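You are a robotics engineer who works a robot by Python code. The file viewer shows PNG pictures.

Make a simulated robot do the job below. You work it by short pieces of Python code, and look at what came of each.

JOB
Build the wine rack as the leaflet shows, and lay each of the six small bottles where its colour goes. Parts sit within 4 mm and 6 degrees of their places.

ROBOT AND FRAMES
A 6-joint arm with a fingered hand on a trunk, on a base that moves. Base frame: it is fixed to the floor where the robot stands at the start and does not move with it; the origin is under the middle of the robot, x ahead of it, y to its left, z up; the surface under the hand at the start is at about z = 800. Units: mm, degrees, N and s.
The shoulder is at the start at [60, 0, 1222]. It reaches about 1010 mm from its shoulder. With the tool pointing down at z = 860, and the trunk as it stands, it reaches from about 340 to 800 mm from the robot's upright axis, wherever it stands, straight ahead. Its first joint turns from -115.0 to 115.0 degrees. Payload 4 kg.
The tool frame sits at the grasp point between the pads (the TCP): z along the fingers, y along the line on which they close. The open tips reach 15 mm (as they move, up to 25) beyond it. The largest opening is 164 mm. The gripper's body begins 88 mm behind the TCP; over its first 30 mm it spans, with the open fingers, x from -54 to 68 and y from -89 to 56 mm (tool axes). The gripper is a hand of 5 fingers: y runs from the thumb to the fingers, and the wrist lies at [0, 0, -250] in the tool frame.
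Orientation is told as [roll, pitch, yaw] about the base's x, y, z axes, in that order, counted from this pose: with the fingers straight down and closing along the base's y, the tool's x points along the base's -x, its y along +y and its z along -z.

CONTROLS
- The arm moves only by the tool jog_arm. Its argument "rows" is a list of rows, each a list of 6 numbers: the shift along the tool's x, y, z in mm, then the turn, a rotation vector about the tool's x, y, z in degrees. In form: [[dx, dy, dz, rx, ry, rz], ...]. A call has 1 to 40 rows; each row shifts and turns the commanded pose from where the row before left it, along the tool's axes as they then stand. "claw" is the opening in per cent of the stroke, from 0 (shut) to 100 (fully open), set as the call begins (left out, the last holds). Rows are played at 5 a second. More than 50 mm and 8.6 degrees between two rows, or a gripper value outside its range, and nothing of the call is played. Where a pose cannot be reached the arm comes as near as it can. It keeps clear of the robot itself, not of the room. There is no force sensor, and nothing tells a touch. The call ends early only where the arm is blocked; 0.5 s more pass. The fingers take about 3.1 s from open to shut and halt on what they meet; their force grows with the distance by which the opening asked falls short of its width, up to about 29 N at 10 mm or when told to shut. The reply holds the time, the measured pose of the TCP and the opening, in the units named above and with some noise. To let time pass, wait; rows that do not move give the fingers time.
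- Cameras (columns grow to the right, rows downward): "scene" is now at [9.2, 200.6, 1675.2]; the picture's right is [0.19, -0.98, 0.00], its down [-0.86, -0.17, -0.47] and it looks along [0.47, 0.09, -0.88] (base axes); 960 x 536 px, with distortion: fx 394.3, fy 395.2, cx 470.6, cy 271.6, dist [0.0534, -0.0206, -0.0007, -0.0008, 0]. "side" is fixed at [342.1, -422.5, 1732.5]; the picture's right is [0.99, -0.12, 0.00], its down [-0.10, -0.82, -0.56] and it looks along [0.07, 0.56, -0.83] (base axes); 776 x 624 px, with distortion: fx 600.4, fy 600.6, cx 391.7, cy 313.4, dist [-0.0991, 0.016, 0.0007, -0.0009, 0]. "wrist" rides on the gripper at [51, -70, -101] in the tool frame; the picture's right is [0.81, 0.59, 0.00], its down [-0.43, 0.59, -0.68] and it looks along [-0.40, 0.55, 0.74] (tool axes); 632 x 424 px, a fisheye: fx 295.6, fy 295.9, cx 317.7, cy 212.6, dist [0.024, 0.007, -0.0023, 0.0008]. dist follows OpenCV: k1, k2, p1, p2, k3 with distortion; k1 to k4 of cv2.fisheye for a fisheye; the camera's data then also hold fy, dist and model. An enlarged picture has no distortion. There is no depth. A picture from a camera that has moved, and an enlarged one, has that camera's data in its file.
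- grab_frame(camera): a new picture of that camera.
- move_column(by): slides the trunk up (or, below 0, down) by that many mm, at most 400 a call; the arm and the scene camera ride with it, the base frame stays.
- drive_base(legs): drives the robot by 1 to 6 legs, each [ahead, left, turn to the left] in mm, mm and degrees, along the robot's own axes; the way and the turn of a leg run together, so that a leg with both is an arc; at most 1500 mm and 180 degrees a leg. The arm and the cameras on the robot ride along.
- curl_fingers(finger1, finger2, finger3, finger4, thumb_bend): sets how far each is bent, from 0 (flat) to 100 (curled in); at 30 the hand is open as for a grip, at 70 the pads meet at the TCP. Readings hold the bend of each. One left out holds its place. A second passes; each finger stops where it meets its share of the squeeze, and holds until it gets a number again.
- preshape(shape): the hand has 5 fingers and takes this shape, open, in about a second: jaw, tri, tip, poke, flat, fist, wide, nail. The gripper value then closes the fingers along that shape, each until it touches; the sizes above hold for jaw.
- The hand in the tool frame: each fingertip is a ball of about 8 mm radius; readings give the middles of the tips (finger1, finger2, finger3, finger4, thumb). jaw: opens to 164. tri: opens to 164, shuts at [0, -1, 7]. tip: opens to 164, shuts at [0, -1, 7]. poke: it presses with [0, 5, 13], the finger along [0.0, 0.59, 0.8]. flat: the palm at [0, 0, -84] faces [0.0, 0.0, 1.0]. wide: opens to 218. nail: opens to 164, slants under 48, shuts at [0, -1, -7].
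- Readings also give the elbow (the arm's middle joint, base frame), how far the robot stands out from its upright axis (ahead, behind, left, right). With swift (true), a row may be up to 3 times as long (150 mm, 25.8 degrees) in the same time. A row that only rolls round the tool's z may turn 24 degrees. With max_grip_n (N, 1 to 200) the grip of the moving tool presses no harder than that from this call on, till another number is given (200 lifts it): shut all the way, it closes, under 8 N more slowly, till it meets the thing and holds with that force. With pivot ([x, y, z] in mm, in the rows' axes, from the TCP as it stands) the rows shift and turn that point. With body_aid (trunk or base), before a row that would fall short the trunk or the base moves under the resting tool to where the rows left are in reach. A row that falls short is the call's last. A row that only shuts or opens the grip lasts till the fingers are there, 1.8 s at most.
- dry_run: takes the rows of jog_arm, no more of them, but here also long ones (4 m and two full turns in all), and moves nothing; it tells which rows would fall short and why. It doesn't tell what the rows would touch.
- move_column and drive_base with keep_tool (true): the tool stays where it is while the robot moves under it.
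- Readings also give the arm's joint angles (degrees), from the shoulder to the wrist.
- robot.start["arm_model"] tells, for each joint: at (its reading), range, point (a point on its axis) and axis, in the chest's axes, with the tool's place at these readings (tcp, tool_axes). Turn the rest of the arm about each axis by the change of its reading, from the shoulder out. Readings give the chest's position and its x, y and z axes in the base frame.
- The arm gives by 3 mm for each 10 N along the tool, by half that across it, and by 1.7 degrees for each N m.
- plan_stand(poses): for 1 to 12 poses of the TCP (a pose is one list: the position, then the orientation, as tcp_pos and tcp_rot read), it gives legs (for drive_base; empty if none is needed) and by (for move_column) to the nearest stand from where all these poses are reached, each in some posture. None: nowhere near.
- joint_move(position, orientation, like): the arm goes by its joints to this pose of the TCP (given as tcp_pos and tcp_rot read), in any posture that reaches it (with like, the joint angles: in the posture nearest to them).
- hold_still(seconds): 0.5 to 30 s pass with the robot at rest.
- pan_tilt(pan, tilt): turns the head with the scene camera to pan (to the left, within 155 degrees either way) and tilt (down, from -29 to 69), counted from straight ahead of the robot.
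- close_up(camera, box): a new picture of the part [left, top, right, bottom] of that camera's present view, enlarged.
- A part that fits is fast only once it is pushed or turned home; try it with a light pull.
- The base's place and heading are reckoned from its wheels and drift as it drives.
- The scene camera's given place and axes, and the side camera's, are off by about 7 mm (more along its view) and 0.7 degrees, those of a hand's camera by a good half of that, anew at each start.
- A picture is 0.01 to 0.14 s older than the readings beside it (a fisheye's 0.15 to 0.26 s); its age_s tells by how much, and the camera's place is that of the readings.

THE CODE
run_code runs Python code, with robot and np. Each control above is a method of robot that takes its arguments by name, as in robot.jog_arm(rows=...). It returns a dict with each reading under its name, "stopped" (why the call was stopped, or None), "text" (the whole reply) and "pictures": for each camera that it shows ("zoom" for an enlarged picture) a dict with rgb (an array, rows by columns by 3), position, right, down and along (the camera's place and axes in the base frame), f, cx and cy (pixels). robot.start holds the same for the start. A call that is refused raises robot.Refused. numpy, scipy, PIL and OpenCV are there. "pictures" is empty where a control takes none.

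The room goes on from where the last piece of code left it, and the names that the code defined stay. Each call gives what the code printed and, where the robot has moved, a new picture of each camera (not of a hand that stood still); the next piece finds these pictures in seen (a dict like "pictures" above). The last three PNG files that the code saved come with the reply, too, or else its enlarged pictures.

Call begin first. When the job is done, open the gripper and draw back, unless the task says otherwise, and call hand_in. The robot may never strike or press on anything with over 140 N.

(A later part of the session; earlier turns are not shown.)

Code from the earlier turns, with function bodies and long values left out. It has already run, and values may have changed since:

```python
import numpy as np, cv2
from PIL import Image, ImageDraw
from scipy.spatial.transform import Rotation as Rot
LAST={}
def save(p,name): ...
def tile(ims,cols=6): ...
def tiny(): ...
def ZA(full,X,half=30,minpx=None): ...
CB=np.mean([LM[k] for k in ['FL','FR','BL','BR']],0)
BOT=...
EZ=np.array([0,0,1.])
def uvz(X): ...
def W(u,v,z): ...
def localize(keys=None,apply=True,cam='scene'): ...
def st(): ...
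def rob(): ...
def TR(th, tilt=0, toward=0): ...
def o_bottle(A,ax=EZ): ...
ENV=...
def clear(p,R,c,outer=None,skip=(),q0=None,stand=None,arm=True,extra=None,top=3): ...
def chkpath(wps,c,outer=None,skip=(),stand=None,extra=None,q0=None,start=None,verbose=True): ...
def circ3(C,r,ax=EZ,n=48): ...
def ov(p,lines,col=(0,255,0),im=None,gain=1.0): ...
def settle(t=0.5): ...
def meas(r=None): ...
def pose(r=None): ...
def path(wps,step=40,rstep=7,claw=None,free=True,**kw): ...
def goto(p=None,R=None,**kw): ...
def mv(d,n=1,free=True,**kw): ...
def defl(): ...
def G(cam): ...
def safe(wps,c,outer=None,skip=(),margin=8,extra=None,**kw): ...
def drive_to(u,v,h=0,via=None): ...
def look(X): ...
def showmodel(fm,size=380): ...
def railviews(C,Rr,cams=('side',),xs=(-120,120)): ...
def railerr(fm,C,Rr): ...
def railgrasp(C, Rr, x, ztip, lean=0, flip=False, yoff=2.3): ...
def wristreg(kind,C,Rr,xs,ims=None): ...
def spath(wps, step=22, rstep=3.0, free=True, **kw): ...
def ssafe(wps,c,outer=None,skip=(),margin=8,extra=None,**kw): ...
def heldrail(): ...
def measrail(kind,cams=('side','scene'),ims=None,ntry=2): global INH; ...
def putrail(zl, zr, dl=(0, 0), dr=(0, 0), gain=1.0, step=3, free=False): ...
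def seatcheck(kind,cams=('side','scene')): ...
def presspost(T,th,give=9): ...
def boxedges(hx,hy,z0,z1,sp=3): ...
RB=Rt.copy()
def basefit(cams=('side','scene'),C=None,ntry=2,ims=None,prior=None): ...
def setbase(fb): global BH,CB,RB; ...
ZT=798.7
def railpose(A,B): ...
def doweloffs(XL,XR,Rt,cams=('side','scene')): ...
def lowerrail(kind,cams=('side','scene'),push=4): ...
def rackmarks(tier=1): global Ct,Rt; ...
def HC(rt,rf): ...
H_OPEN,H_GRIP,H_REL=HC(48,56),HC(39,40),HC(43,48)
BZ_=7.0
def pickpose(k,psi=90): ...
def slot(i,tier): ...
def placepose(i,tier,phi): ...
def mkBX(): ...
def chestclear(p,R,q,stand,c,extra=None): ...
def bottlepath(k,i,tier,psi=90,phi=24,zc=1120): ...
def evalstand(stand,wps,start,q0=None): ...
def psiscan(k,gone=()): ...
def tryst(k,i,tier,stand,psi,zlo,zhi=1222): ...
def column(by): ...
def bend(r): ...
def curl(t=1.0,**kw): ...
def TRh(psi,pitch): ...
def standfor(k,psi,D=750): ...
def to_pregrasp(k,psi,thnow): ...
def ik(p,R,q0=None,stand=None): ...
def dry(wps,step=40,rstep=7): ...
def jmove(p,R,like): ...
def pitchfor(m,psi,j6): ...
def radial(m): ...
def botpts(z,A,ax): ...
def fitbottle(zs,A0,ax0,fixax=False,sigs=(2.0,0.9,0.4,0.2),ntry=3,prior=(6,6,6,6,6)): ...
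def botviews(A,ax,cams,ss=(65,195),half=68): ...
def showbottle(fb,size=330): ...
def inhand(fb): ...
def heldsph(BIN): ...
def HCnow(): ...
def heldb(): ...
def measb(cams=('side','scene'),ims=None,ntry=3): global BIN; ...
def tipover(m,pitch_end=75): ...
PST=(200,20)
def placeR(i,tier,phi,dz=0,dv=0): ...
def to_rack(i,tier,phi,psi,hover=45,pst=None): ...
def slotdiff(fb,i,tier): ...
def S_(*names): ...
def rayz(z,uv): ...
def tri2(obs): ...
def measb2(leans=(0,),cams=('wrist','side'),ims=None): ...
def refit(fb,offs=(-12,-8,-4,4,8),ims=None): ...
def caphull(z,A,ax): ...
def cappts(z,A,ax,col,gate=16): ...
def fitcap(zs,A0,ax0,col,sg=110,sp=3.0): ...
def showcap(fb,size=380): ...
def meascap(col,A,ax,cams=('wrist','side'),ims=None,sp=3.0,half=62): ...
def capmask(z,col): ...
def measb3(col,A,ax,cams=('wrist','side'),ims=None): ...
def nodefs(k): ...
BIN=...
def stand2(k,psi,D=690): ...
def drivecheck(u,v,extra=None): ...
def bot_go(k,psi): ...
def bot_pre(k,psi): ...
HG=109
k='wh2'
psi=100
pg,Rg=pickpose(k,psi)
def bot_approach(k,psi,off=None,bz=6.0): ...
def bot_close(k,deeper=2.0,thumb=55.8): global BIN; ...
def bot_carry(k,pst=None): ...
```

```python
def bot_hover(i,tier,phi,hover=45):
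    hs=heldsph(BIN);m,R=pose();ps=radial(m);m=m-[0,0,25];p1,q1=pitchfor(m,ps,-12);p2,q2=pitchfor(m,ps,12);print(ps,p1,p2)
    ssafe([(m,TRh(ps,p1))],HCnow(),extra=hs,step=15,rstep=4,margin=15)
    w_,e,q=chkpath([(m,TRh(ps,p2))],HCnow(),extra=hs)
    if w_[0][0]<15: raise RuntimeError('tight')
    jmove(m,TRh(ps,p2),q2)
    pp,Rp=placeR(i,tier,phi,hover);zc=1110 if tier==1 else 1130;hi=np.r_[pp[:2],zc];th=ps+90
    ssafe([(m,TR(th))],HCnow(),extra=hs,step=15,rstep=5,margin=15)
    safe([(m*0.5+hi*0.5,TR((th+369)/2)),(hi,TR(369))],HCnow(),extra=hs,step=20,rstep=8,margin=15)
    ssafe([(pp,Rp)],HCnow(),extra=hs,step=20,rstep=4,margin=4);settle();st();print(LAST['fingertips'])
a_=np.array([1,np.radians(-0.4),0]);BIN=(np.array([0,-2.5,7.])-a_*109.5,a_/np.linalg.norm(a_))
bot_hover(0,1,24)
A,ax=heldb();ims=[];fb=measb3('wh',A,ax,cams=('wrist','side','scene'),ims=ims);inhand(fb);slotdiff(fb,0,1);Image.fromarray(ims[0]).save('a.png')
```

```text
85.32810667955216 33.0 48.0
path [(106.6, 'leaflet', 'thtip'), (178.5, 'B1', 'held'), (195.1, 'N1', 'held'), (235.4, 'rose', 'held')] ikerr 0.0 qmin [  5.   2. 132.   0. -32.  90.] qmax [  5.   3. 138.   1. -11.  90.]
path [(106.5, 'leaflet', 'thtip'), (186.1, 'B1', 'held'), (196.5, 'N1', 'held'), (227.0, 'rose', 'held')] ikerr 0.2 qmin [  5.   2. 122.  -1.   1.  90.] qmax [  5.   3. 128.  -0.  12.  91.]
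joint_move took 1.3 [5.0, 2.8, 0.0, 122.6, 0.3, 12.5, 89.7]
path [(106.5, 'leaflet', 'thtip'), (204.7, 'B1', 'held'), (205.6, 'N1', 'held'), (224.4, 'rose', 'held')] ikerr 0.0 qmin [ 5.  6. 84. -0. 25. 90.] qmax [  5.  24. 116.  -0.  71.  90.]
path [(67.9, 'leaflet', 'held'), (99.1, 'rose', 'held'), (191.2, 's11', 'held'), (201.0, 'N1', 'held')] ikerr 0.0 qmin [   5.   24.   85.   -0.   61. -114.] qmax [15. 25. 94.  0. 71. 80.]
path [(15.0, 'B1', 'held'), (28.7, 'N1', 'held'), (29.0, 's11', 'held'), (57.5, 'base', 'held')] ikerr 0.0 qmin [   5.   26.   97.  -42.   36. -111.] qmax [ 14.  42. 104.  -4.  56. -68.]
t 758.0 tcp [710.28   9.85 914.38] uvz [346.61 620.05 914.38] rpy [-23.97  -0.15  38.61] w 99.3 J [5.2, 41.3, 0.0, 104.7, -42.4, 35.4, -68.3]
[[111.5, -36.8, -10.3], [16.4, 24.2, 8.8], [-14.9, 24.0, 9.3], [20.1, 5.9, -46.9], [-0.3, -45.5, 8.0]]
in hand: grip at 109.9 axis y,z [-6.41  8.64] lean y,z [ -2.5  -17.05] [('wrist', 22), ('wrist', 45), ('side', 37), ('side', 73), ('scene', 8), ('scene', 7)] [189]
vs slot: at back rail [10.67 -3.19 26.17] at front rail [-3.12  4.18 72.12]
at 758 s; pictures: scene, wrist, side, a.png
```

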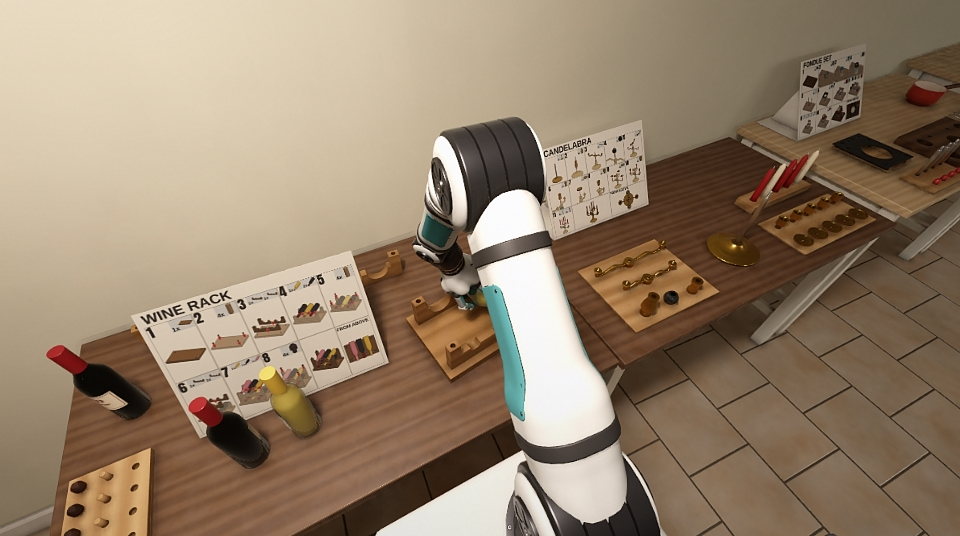

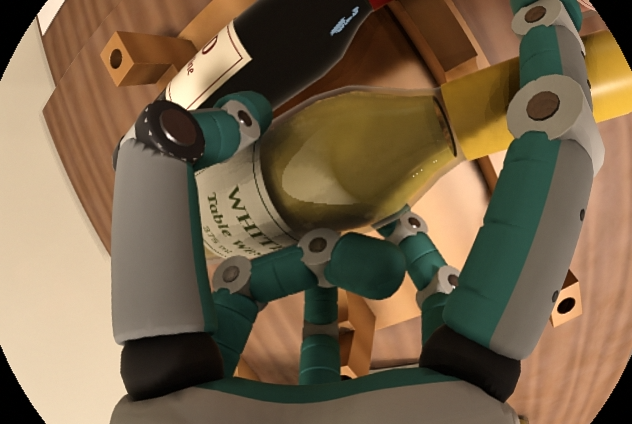

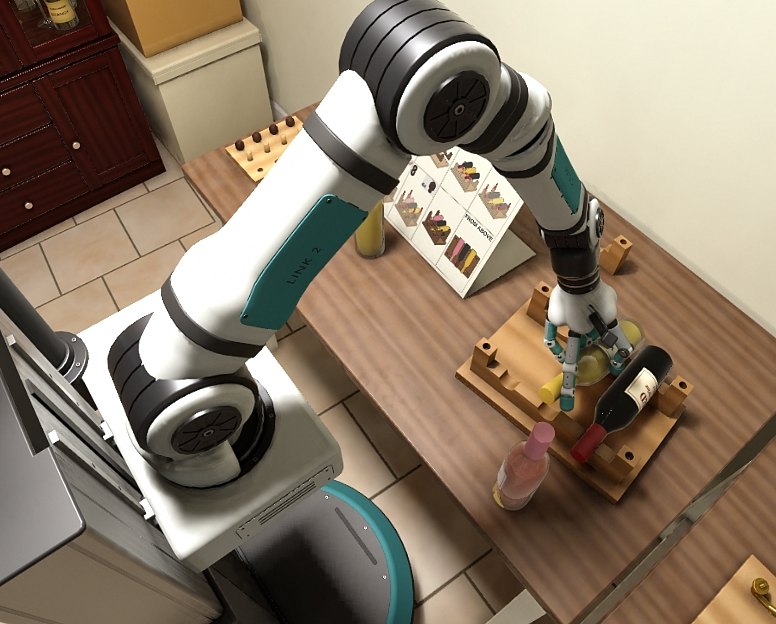

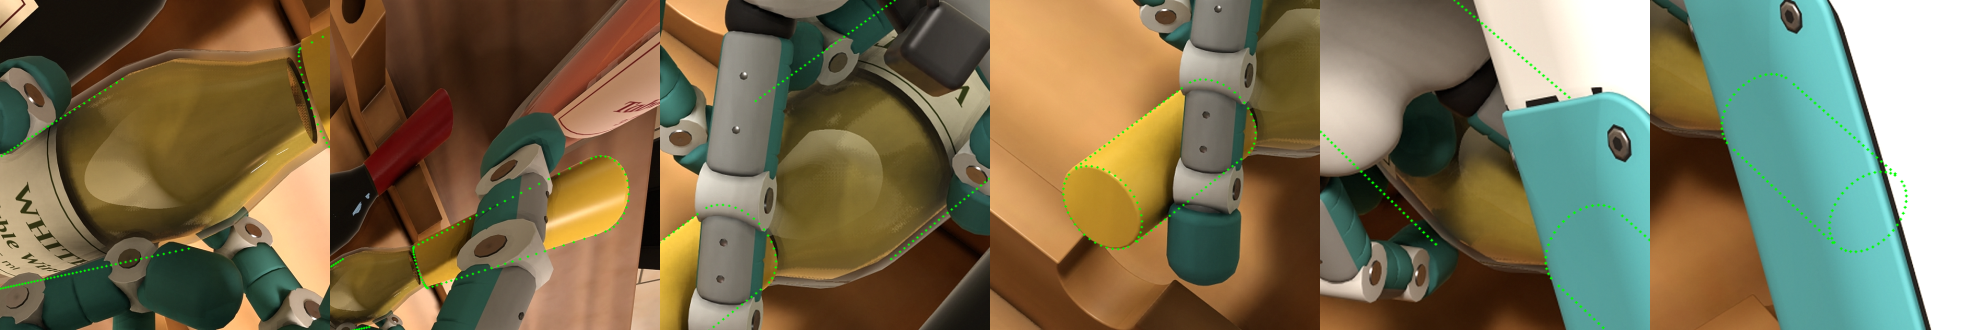

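```python
def levelBIN(fb,ly=None):
    p,R=pose();a=R.T@fb['ax'];A=R.T@(fb['A']-p);g=-A[0]/a[0];c=A+a*g
    b=np.array([1,a[1] if ly is None else np.radians(ly),0]);b/=np.linalg.norm(b);return c-b*g,b
BIN=levelBIN(fb,-1.5);p,R=pose();pp,Rp=placeR(0,1,24,0);print('to go',RB.T@(pp-p),np.degrees(Rot.from_matrix(Rp@R.T).as_rotvec()))
print(clear(pp,Rp,HCnow(),arm=False)[0])
path([(pp+[0,0,38],Rp),(pp+[0,0,14],Rp)],step=3,rstep=1,free=False);settle();st();print(LAST['bend'],LAST['fingertips'],defl())
A0,ax0=slot(0,1);ax=ax0+[0,0,0.18];ax/=np.linalg.norm(ax)
ims=[];fb=measb3('wh',A0+ax0*45-ax*45+[0,0,2],ax,ims=ims);inhand(fb);slotdiff(fb,0,1);Image.fromarray(ims[0]).save('a.png')
```

```text
to go [ -5.08   0.33 -44.81] [ 0.27 -0.38 -1.06]
[(7.3, 's11', 'thtip'), (14.5, 'B1', 'f3'), (17.5, 'N1', 'f1tip')]
t 761.0 tcp [707.35  14.01 883.57] uvz [341.54 619.59 883.57] rpy [-23.99  -0.61  37.55] w 100.3 J [4.5, 45.1, 0.0, 103.7, -45.5, 33.8, -62.9]
[0.0, 56.0, 57.0, 100.0, 54.0] [[113.9, -37.4, -12.0], [19.2, 28.3, 9.9], [-15.1, 29.0, 8.6], [20.1, 5.9, -46.9], [0.2, -39.8, 5.5]] [-0.9   0.78  1.33]
in hand: grip at 110.9 axis y,z [-2.75  7.2 ] lean y,z [ -2.87 -12.19] [('wrist', 19), ('wrist', 20), ('side', 38), ('side', 85)] [164]
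vs slot: at back rail [ 0.29 -0.48  0.36] at front rail [-9.96  3.23 33.07]
at 761 s; pictures: scene, wrist, side, a.png
```

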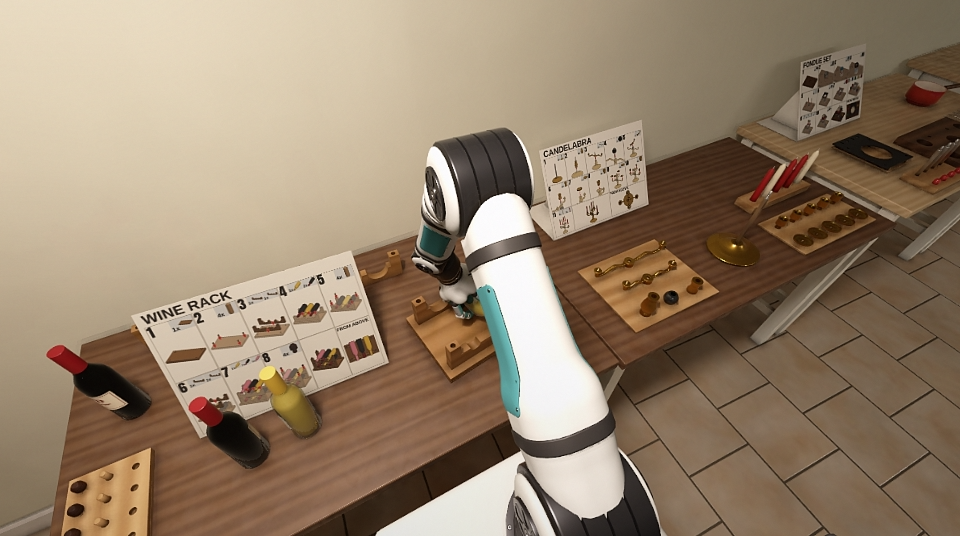

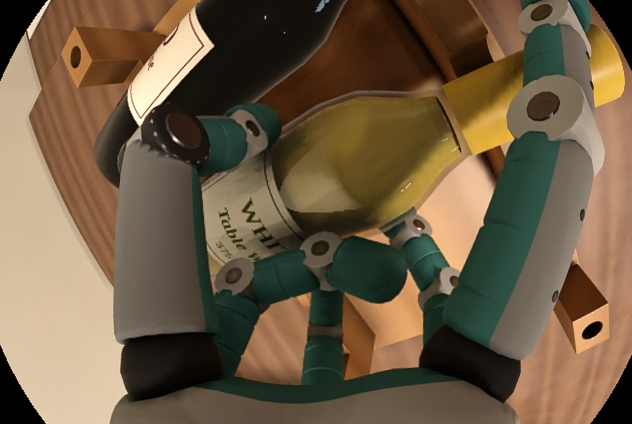

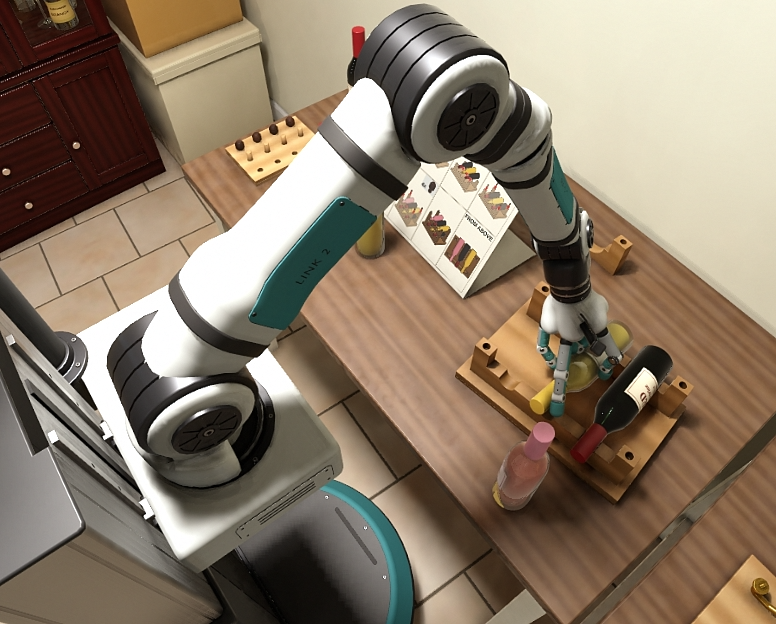

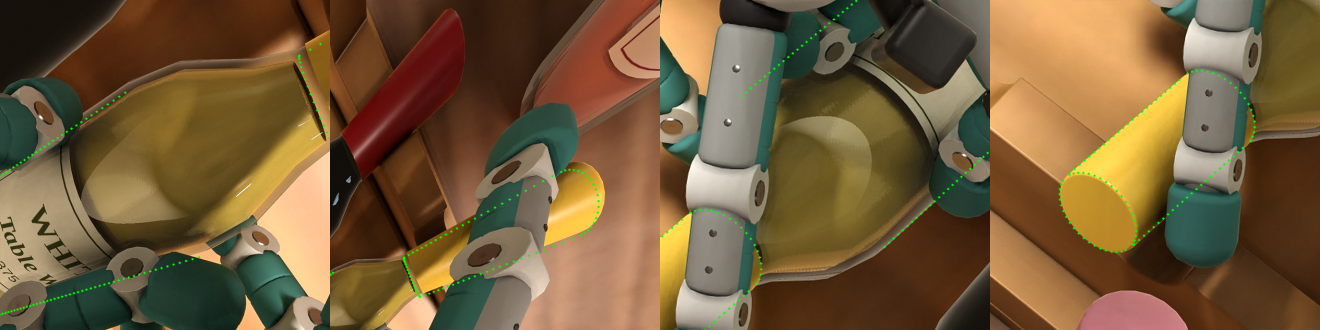

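```python
p,R=pose();path([(p+RB[:,0]*1.5-[0,0,8],R)],step=1.5,rstep=1,free=False);settle();print(LAST['bend'],LAST['fingertips'],defl())
ax=ax0+[0,0,0.08];ax/=np.linalg.norm(ax)
ims=[];fb=measb3('wh',A0+ax0*45-ax*45+[0,0,1],ax,ims=ims);inhand(fb);slotdiff(fb,0,1);Image.fromarray(ims[0]).save('a.png')
```

```text
[0.0, 56.0, 57.0, 100.0, 54.0] [[113.9, -37.4, -12.0], [19.3, 28.1, 9.9], [-15.1, 29.0, 8.6], [20.1, 5.9, -46.9], [0.2, -39.8, 5.5]] [-0.38 -0.57  2.43]
in hand: grip at 109.3 axis y,z [-3.79  6.75] lean y,z [-2.11 -7.35] [('wrist', 17), ('wrist', 27), ('side', 38), ('side', 86)] [171]
vs slot: at back rail [ 1.06 -1.03 -1.17] at front rail [-5.69  0.3  18.3 ]
at 763 s; pictures: scene, wrist, side, a.png
```

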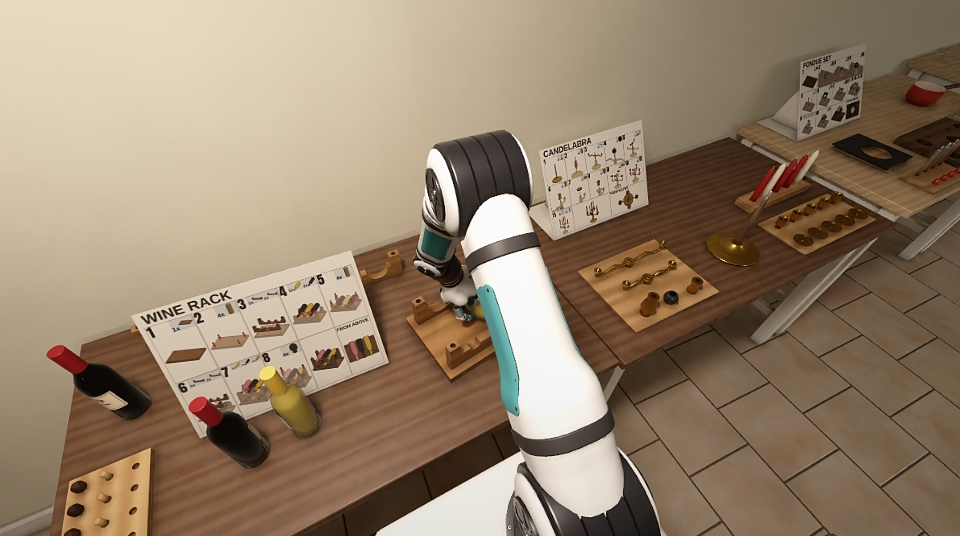

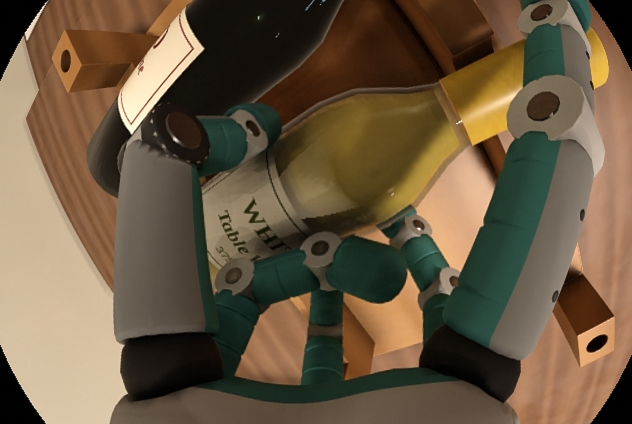

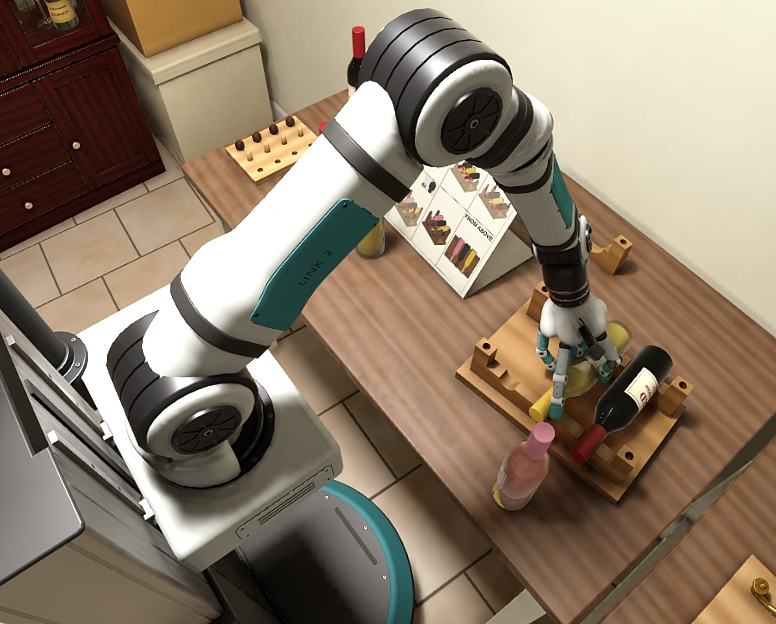

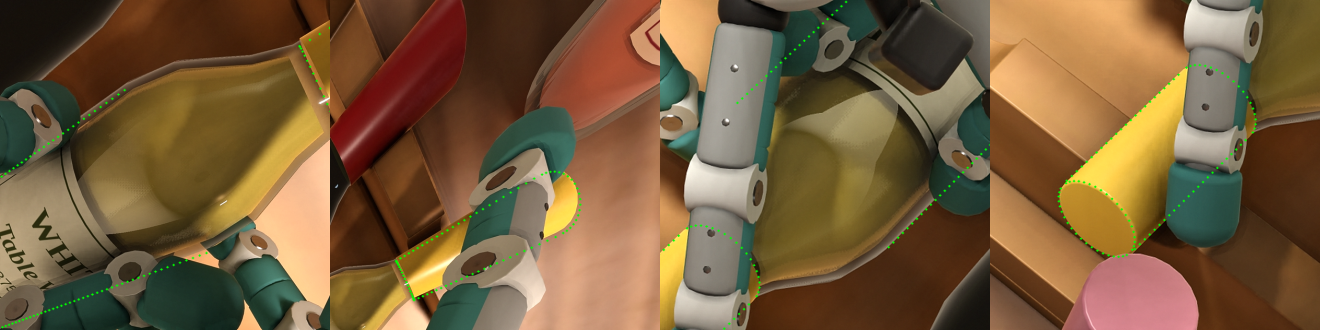

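```python
p,R=pose();path([(p+RB[:,0]*1.3-[0,0,3],R),(p+RB[:,0]*1.5-[0,0,7],R)],step=1.3,rstep=1,free=False);settle();print(LAST['bend'],LAST['fingertips'],defl())
ims=[];fb=measb3('wh',A0,ax0,ims=ims);inhand(fb);slotdiff(fb,0,1);Image.fromarray(ims[0]).save('a.png')
print(clear(*meas(),HCnow(),arm=False)[0])
```

```text
[0.0, 57.0, 58.0, 100.0, 53.0] [[112.2, -35.6, -10.8], [16.9, 27.0, 10.0], [-13.5, 26.7, 7.7], [20.1, 5.9, -46.9], [0.8, -42.6, 6.4]] [-2.95  0.72  1.83]
in hand: grip at 115.7 axis y,z [-2.58 10.75] lean y,z [ 5.26 11.56] [('wrist', 20), ('wrist', 26), ('side', 25), ('side', 41)] [112]
vs slot: at back rail [ 2.14  3.93 11.92] at front rail [ -1.88   8.35 -25.21]
[(9.6, 's11', 'thtip'), (12.7, 'B1', 'f3'), (17.9, 'N1', 'f1tip')]
at 765 s; pictures: scene, wrist, side, a.png
```

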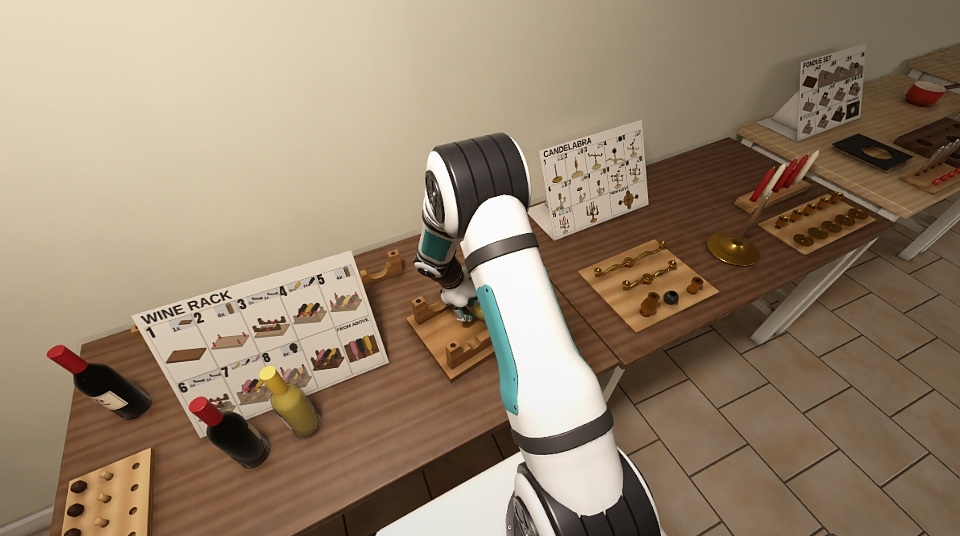

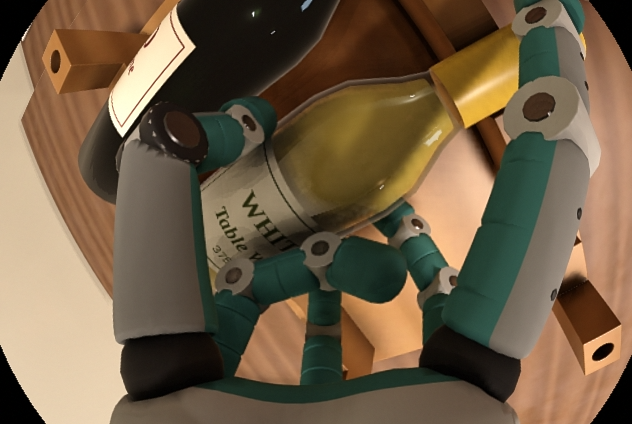

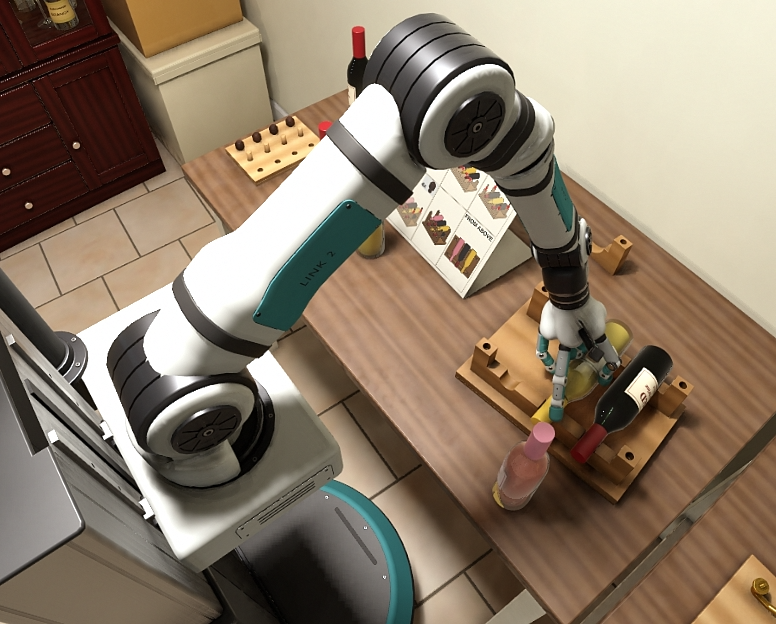

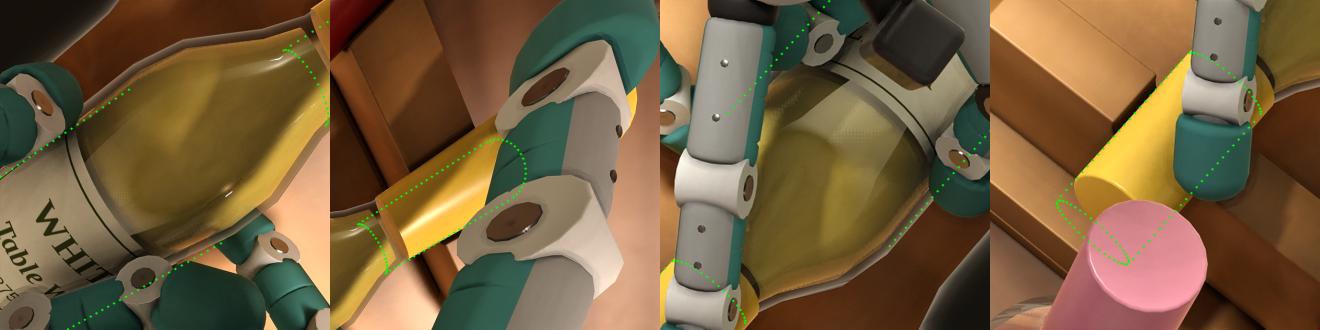

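```python
def measb4(A,ax,cams=('wrist','side'),ims=None,ntry=3):
    zs=botviews(A,ax,cams,ss=(125,212),half=50)
    f2=fitbottle(zs,A,ax,ntry=ntry,sigs=(1.2,0.6,0.35,0.2),prior=(3,3,3,3,3))
    if ims is not None: ims.append(showbottle(f2,330))
    return f2
ims=[];fb=measb4(A0,ax0,ims=ims);inhand(fb);slotdiff(fb,0,1);Image.fromarray(ims[0]).save('a.png')
```

```text
in hand: grip at 110.8 axis y,z [-4.84  7.7 ] lean y,z [-2.35 -1.27] [('wrist', 27), ('wrist', 27), ('side', 37), ('side', 71)] [161, 108, 153]
vs slot: at back rail [ 0.89  0.93 -2.51] at front rail [1.62 0.98 1.69]
at 765 s; pictures: a.png
```

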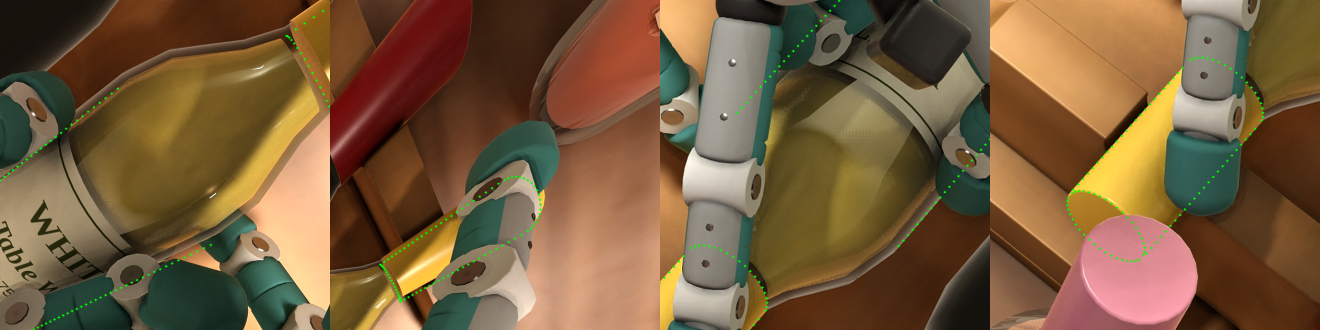

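```python
def bot_release(i,tier,dth=4.5,df=10):
    t=np.array(LAST['fingertips']);r=np.hypot(t[:,0],t[:,1])
    curl(0.5,thumb_bend=bend(r[4]+dth),finger2=bend(r[1]+df),finger3=bend(r[2]+df))
    ENV['s%d%d'%(i,tier)]=o_bottle(*slot(i,tier));p,R=pose();print(defl())
    print(clear(p,R,HCnow(),arm=False,top=4)[0])
    w_,e,q=chkpath([(p-R[:,2]*12,R),(p-R[:,2]*70,R)],HCnow())
    if w_[0][0]<-1: raise RuntimeError('tight retreat')
    path([(p-R[:,2]*24,R)],step=5,free=False);path([(p-R[:,2]*70,R),(p-R[:,2]*70+[0,0,110],R)],step=20);settle();st()
    A0,ax0=slot(i,tier);ims=[];fb=measb4(A0,ax0,cams=('wrist','side'),ims=ims);slotdiff(fb,i,tier);Image.fromarray(ims[0]).save('a.png')
bot_release(0,1)
```

```text
bend [0.0, 53.0, 54.0, 100.0, 50.0] tips [[112.2, -35.6, -10.8], [25.7, 33.5, 6.7], [-23.7, 32.8, 7.6], [20.1, 5.9, -46.9], [0.0, -48.6, 7.5]]
[-0.88  0.94  2.03]
[(-2.8, 's01', 'f3tip'), (2.1, 's11', 'thtip'), (8.3, 'B1', 'f3'), (16.8, 'N1', 'f1tip')]
path [(-1.0, 's01', 'f3tip'), (10.6, 'B1', 'f3'), (11.8, 's11', 'thtip'), (27.6, 'N1', 'f1tip')] ikerr 0.0 qmin [  2.  39. 103. -46.  34. -66.] qmax [  4.  46. 106. -41.  38. -62.]
t 771.5 tcp [ 690.73   34.09 1043.06] uvz [ 315.84  615.23 1043.06] rpy [-24.03  -0.61  37.55] w 99.3 J [1.7, 26.3, 0.0, 106.3, -33.0, 47.7, -76.3]
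vs slot: at back rail [ 0.74  0.08 -0.17] at front rail [-0.13  0.09  0.71]
at 771 s; pictures: scene, wrist, side, a.png
```

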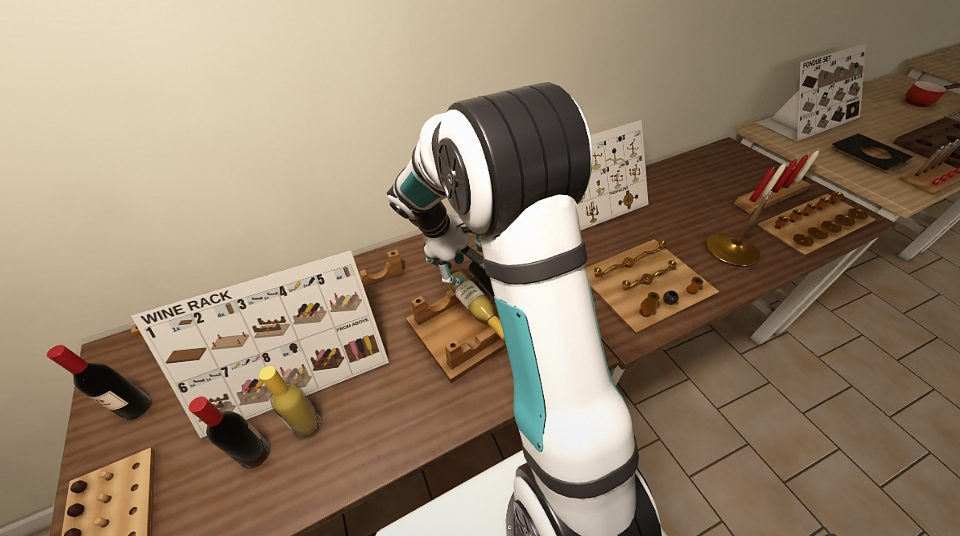

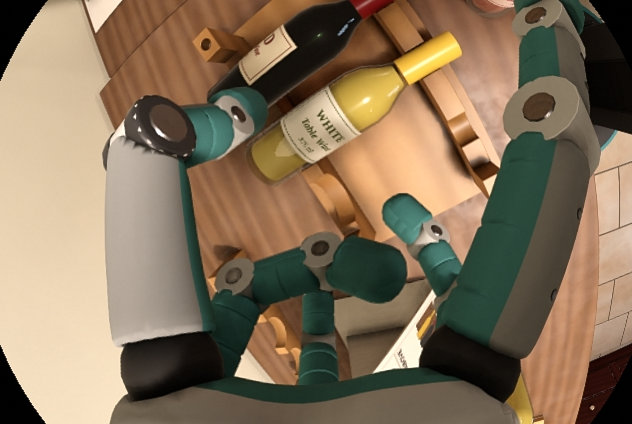

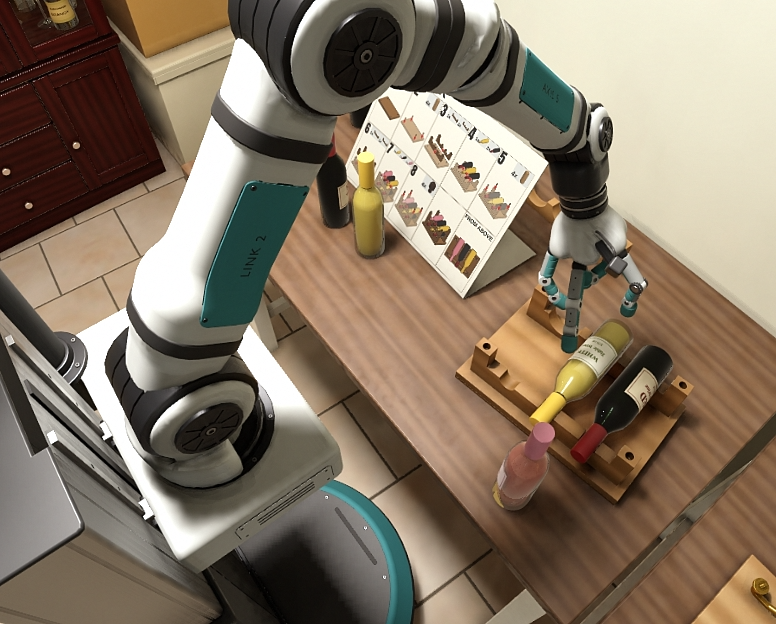

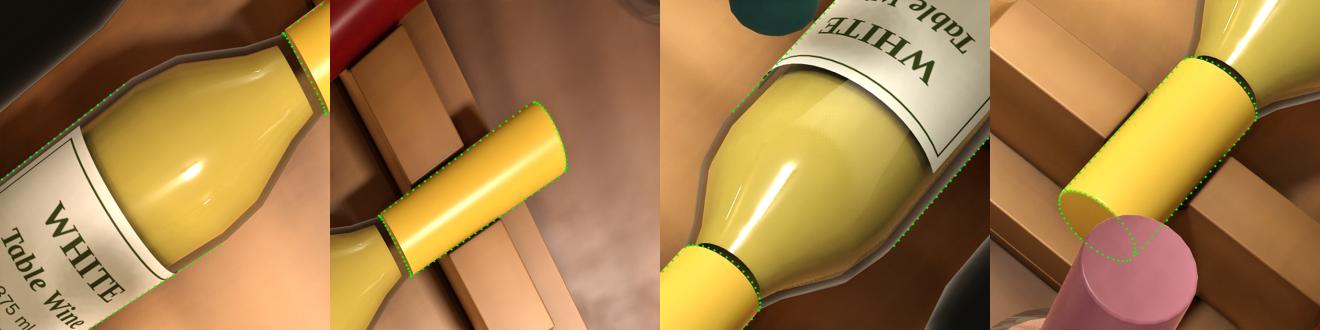

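```python
for hg in (103,106,109):
    BIN=(np.array([-hg,-4,7],float),np.array([1.,0,0]))
    for phi in (20,26): print(hg,phi,'grip',clear(*placeR(-1,1,phi),HC(41,33),arm=False)[0][:2],'rel',clear(*placeR(-1,1,phi),HC(47,43),arm=False)[0][:2])
HG=107;k='red1';psi=82
bot_go(k,psi);bot_pre(k,psi)
pg,Rg=pickpose(k,psi);z=Rg[:,2];A0=np.r_[BOT[k],ZT]
fb=fitbottle(botviews(A0,EZ,('wrist',)),A0,EZ,fixax=True);print('wrist',Rg.T@(fb['A']-A0),fb['score'],fb['alt'])
save(showbottle(fb),'b.png')
```

```text
103 20 grip [(0.1, 'B1', 'f3'), (5.7, 's01', 'thtip')] rel [(-3.3, 'B1', 'f3'), (1.4, 's01', 'thtip')]
103 26 grip [(0.1, 'B1', 'f3'), (8.6, 's01', 'thtip')] rel [(-3.1, 'B1', 'f3'), (4.6, 's01', 'thtip')]
106 20 grip [(3.1, 'B1', 'f3'), (5.7, 's01', 'thtip')] rel [(-0.3, 'B1', 'f3'), (1.4, 's01', 'thtip')]
106 26 grip [(3.1, 'B1', 'f3'), (8.6, 's01', 'thtip')] rel [(-0.2, 'B1', 'f3'), (4.6, 's01', 'thtip')]
109 20 grip [(5.7, 's01', 'thtip'), (6.1, 'B1', 'f3')] rel [(1.4, 's01', 'thtip'), (2.7, 'B1', 'f3')]
109 26 grip [(6.1, 'B1', 'f3'), (8.6, 's01', 'thtip')] rel [(2.8, 'B1', 'f3'), (4.6, 's01', 'thtip')]
path [(103.2, 'rose', 'f1tip'), (129.1, 'leaflet', 'f3'), (151.1, 'B1', 'f3tip'), (153.7, 's01', 'f2tip')] ikerr 0.0 qmin [  2.  10. 101. -32.  50. -85.] qmax [  3.  24. 107.  -0.  64. -62.]
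bend [0.0, 46.0, 46.0, 100.0, 50.0] tips [[112.2, -35.6, -10.8], [34.2, 46.2, 6.5], [-32.6, 45.8, 5.9], [20.1, 5.9, -46.9], [0.0, -48.6, 7.5]]
drive clearance (112.7, 'wh1', 'f3tip')
robot (array([-336.31, -230.11]), np.float64(-0.21650065680254826)) None
localize: too few [] 
(array([-336.36, -230.19]), np.float64(-0.21650065680254826))
path [(106.2, 'red1', 'f1tip'), (151.1, 'wh1', 'f2tip'), (259.1, 'leaflet', 'f1tip'), (310.6, 'red3', 'f1tip')] ikerr 0.0 qmin [  1.  13.  95.  -0.  63. -22.] qmax [  9.  21. 104.  -0.  64.  89.]
81.02247221843623 54.0 [  8.81   3.52   0.   125.83  -0.15  14.63  90.15] 36.0 [  8.81   2.     0.   137.68   0.14 -13.7   89.86]
path [(124.1, 'red1', 'f1tip'), (158.8, 'wh1', 'f2tip'), (270.4, 'leaflet', 'f1tip'), (307.3, 'table', 'f3tip')] ikerr 0.0 qmin [  9.   4. 103.  -0.  15.  89.] qmax [  9.  16. 126.   0.  52.  90.]
path [(155.4, 'red1', 'thtip'), (174.7, 'wh1', 'f2tip'), (301.6, 'table', 'f3tip'), (330.1, 'leaflet', 'f1tip')] ikerr 0.0 qmin [  9.   2. 132.   0. -14.  89.] qmax [  9.   2. 138.   1.   1.  90.]
joint_move took 1.5 [9.1, 1.8, 0.0, 137.7, -0.4, -13.6, 90.5]
path [(121.7, 'red1', 'f3tip'), (145.0, 'wh1', 'f3tip'), (281.9, 'table', 'palm'), (319.0, 'leaflet', 'f3tip')] ikerr 0.0 qmin [  9.   5. 141.  -2. -77.  90.] qmax [ 10.  26. 143.  -0. -29.  91.]
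column (63.8, 'table', 'f3')
t 797.4 tcp [214.   404.77 915.9 ] uvz [-243.54  387.71  915.9 ] rpy [-168.9    89.9    33.28] w 99.2 J [10.0, 25.6, 0.0, 141.8, -2.5, -77.4, 90.6]
wrist [2.   0.32 0.15] [('wrist', 67), ('wrist', 130)] [197, 197, 197]
at 797 s; pictures: scene, wrist, side, b.png
```

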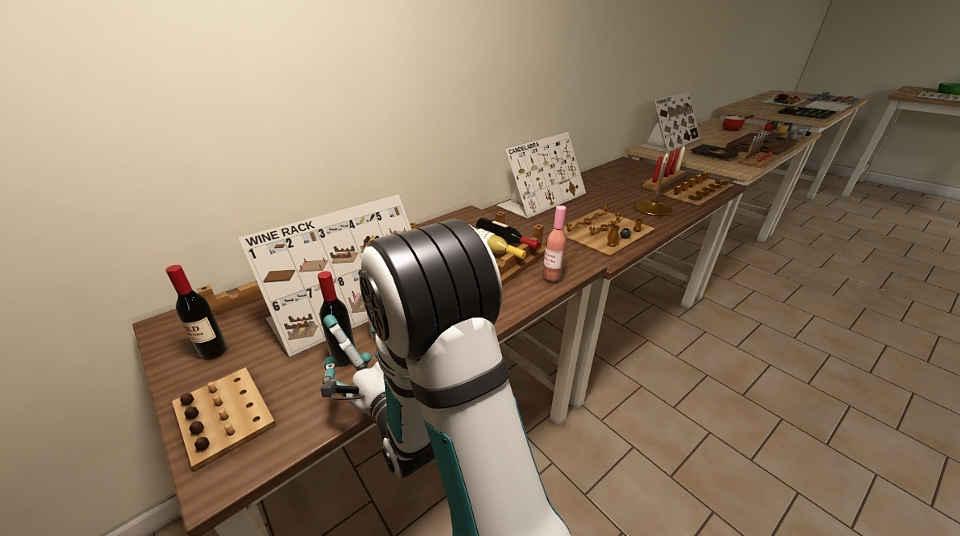

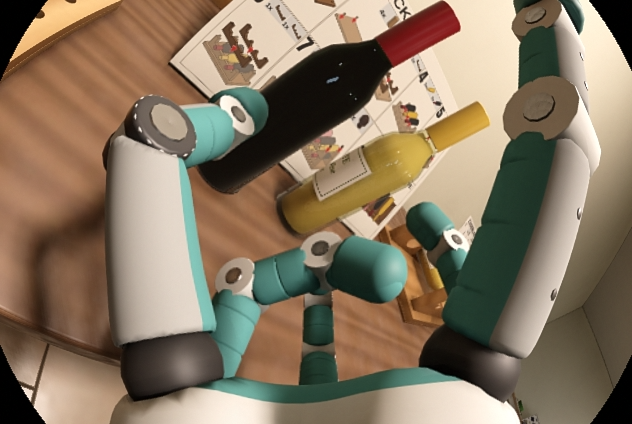

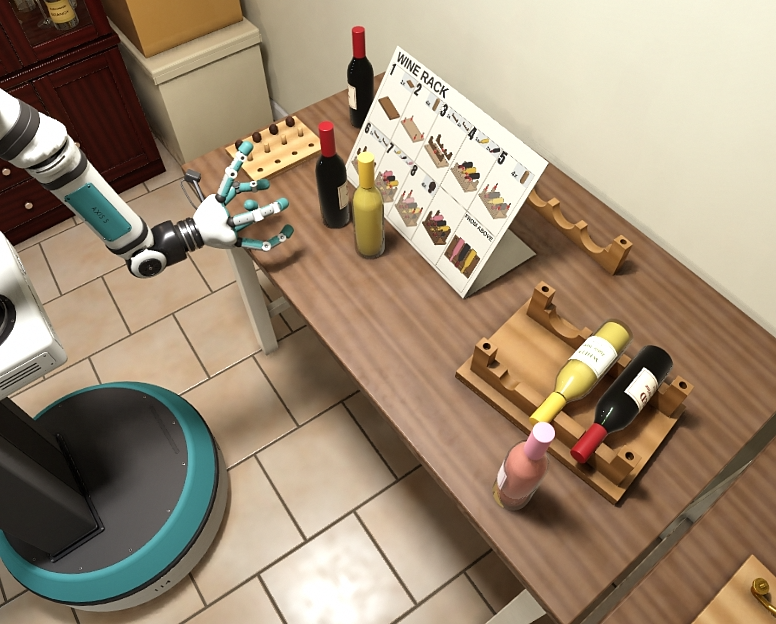

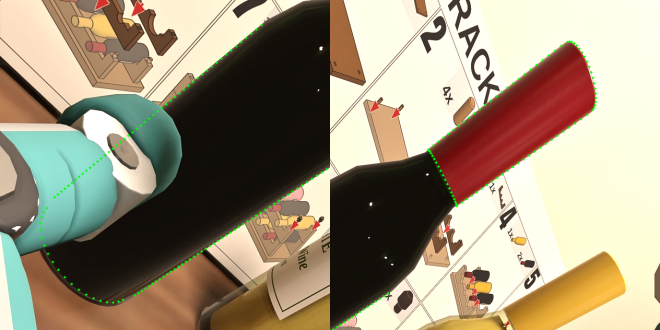

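```python
HG=108
fb=bot_approach(k,psi,Rg@[2,0.3,0.1],bz=4.5)
```

```text
path [(35.7, 'red1', 'thtip'), (55.0, 'table', 'palm'), (63.2, 'wh1', 'f2tip'), (129.3, 'tray', 'th')] ikerr 0.0 qmin [  9.  28. 131.  -2. -77.  90.] qmax [ 10.  31. 139.  -2. -73.  90.]
wrist [ 2.17 -0.19  0.47] [('wrist', 62), ('wrist', 123)] [186, 186, 186]
wrist [ 1.69 -1.49  0.06] [('wrist', 69), ('wrist', 87)] [156, 156, 156]
bottle in tool [-0.42 -2.06  6.05] [('wrist', 39), ('wrist', 89)] [118, 127, 118]
at 803 s; pictures: scene, wrist, side, z1.png
```

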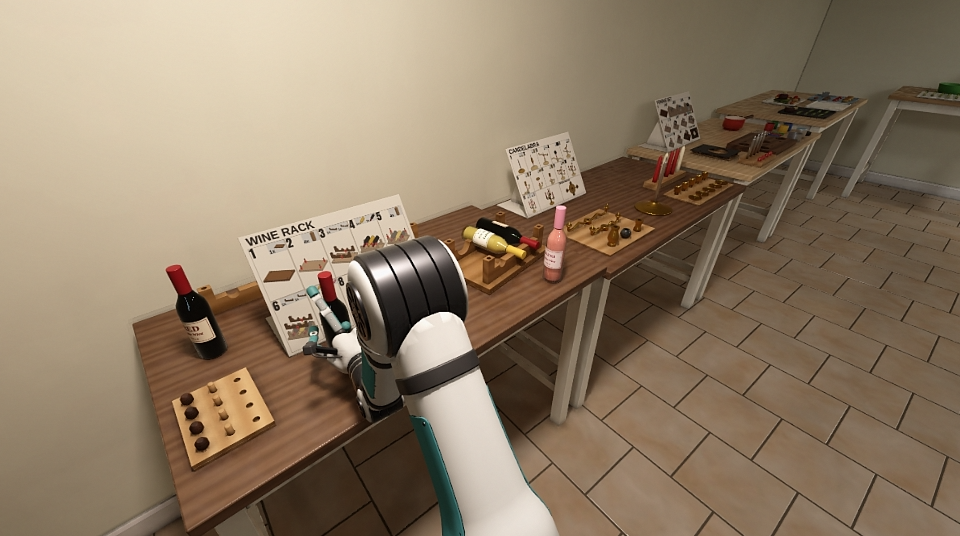

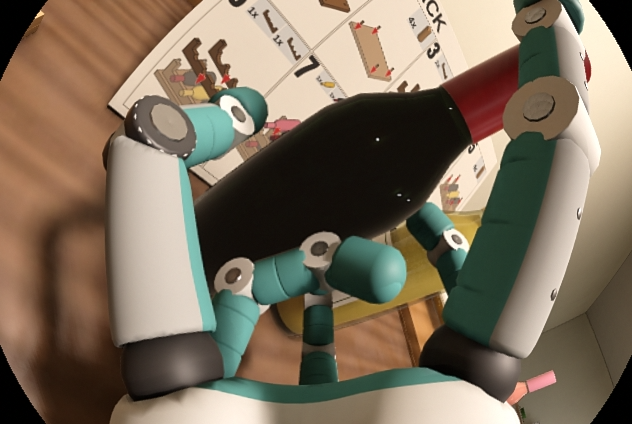

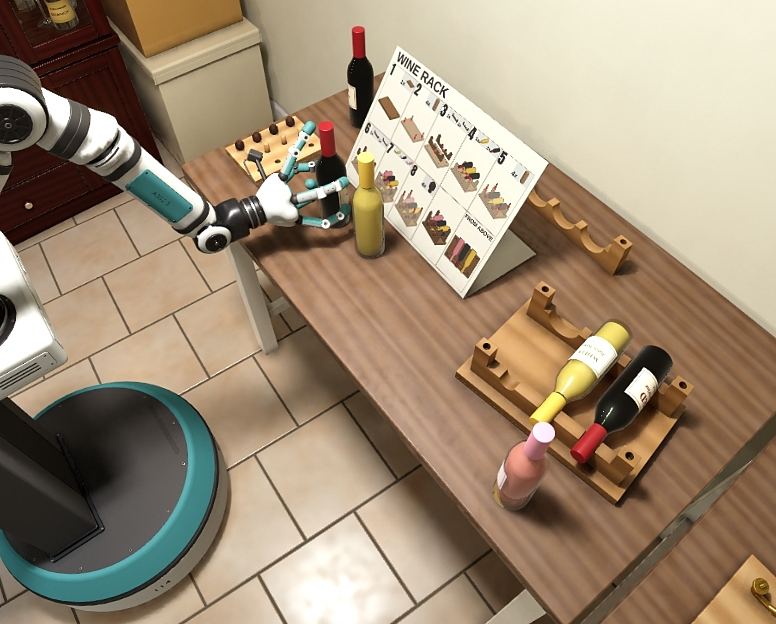

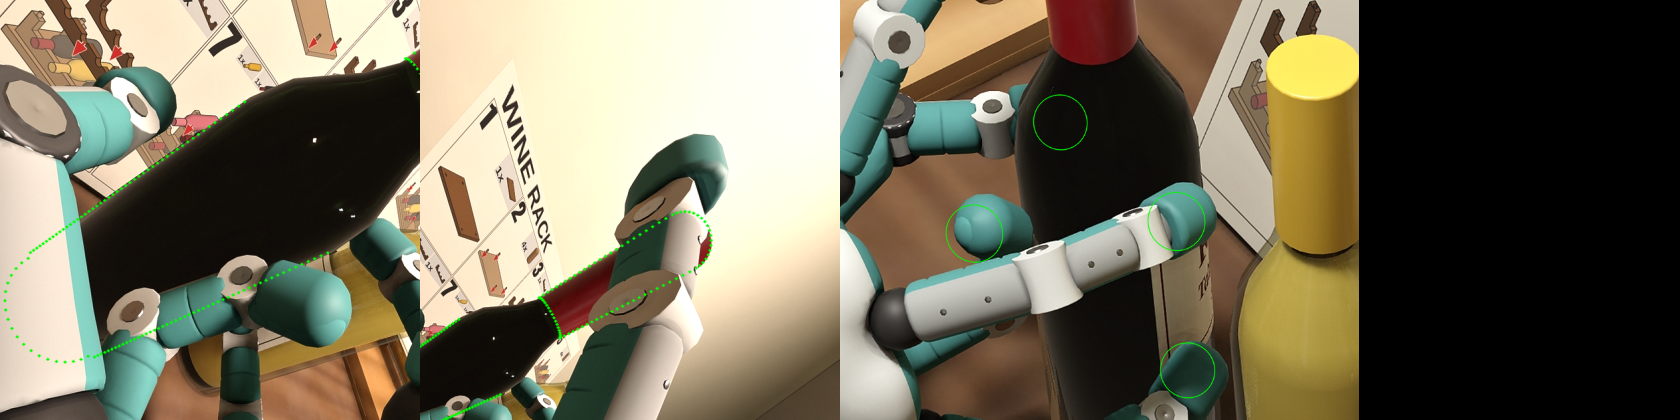

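```python
bot_close(k,deeper=1.0,thumb=56.5)
```

```text
bend [0.0, 54.0, 54.0, 100.0, 56.0] tips [[112.2, -35.6, -10.8], [22.0, 31.8, 10.9], [-21.4, 32.0, 10.6], [19.3, 5.7, -47.2], [-0.4, -37.6, 7.0]]
98.2 [0.41 0.1  0.95]
[0.53 0.73 0.55] [0.0, 54.0, 53.0, 100.0, 56.0] [[112.2, -35.6, -10.8], [19.1, 32.9, 9.8], [-23.8, 31.9, 10.8], [19.3, 5.7, -47.2], [-0.2, -38.1, 7.1]]
in hand: grip at 110.1 axis y,z [2.27 7.85] lean y,z [ 0.33 -1.02] [('wrist', 23), ('wrist', 76)] [97, 89, 83]
in hand: grip at 113.6 axis y,z [2.   7.34] lean y,z [ 0.68 -0.9 ] [('side', 30), ('side', 89), ('scene', 24), ('scene', 115)] [220, 219, 257]
lifted [3.01 5.   8.56]
at 810 s; pictures: scene, wrist, side, z1.png
```

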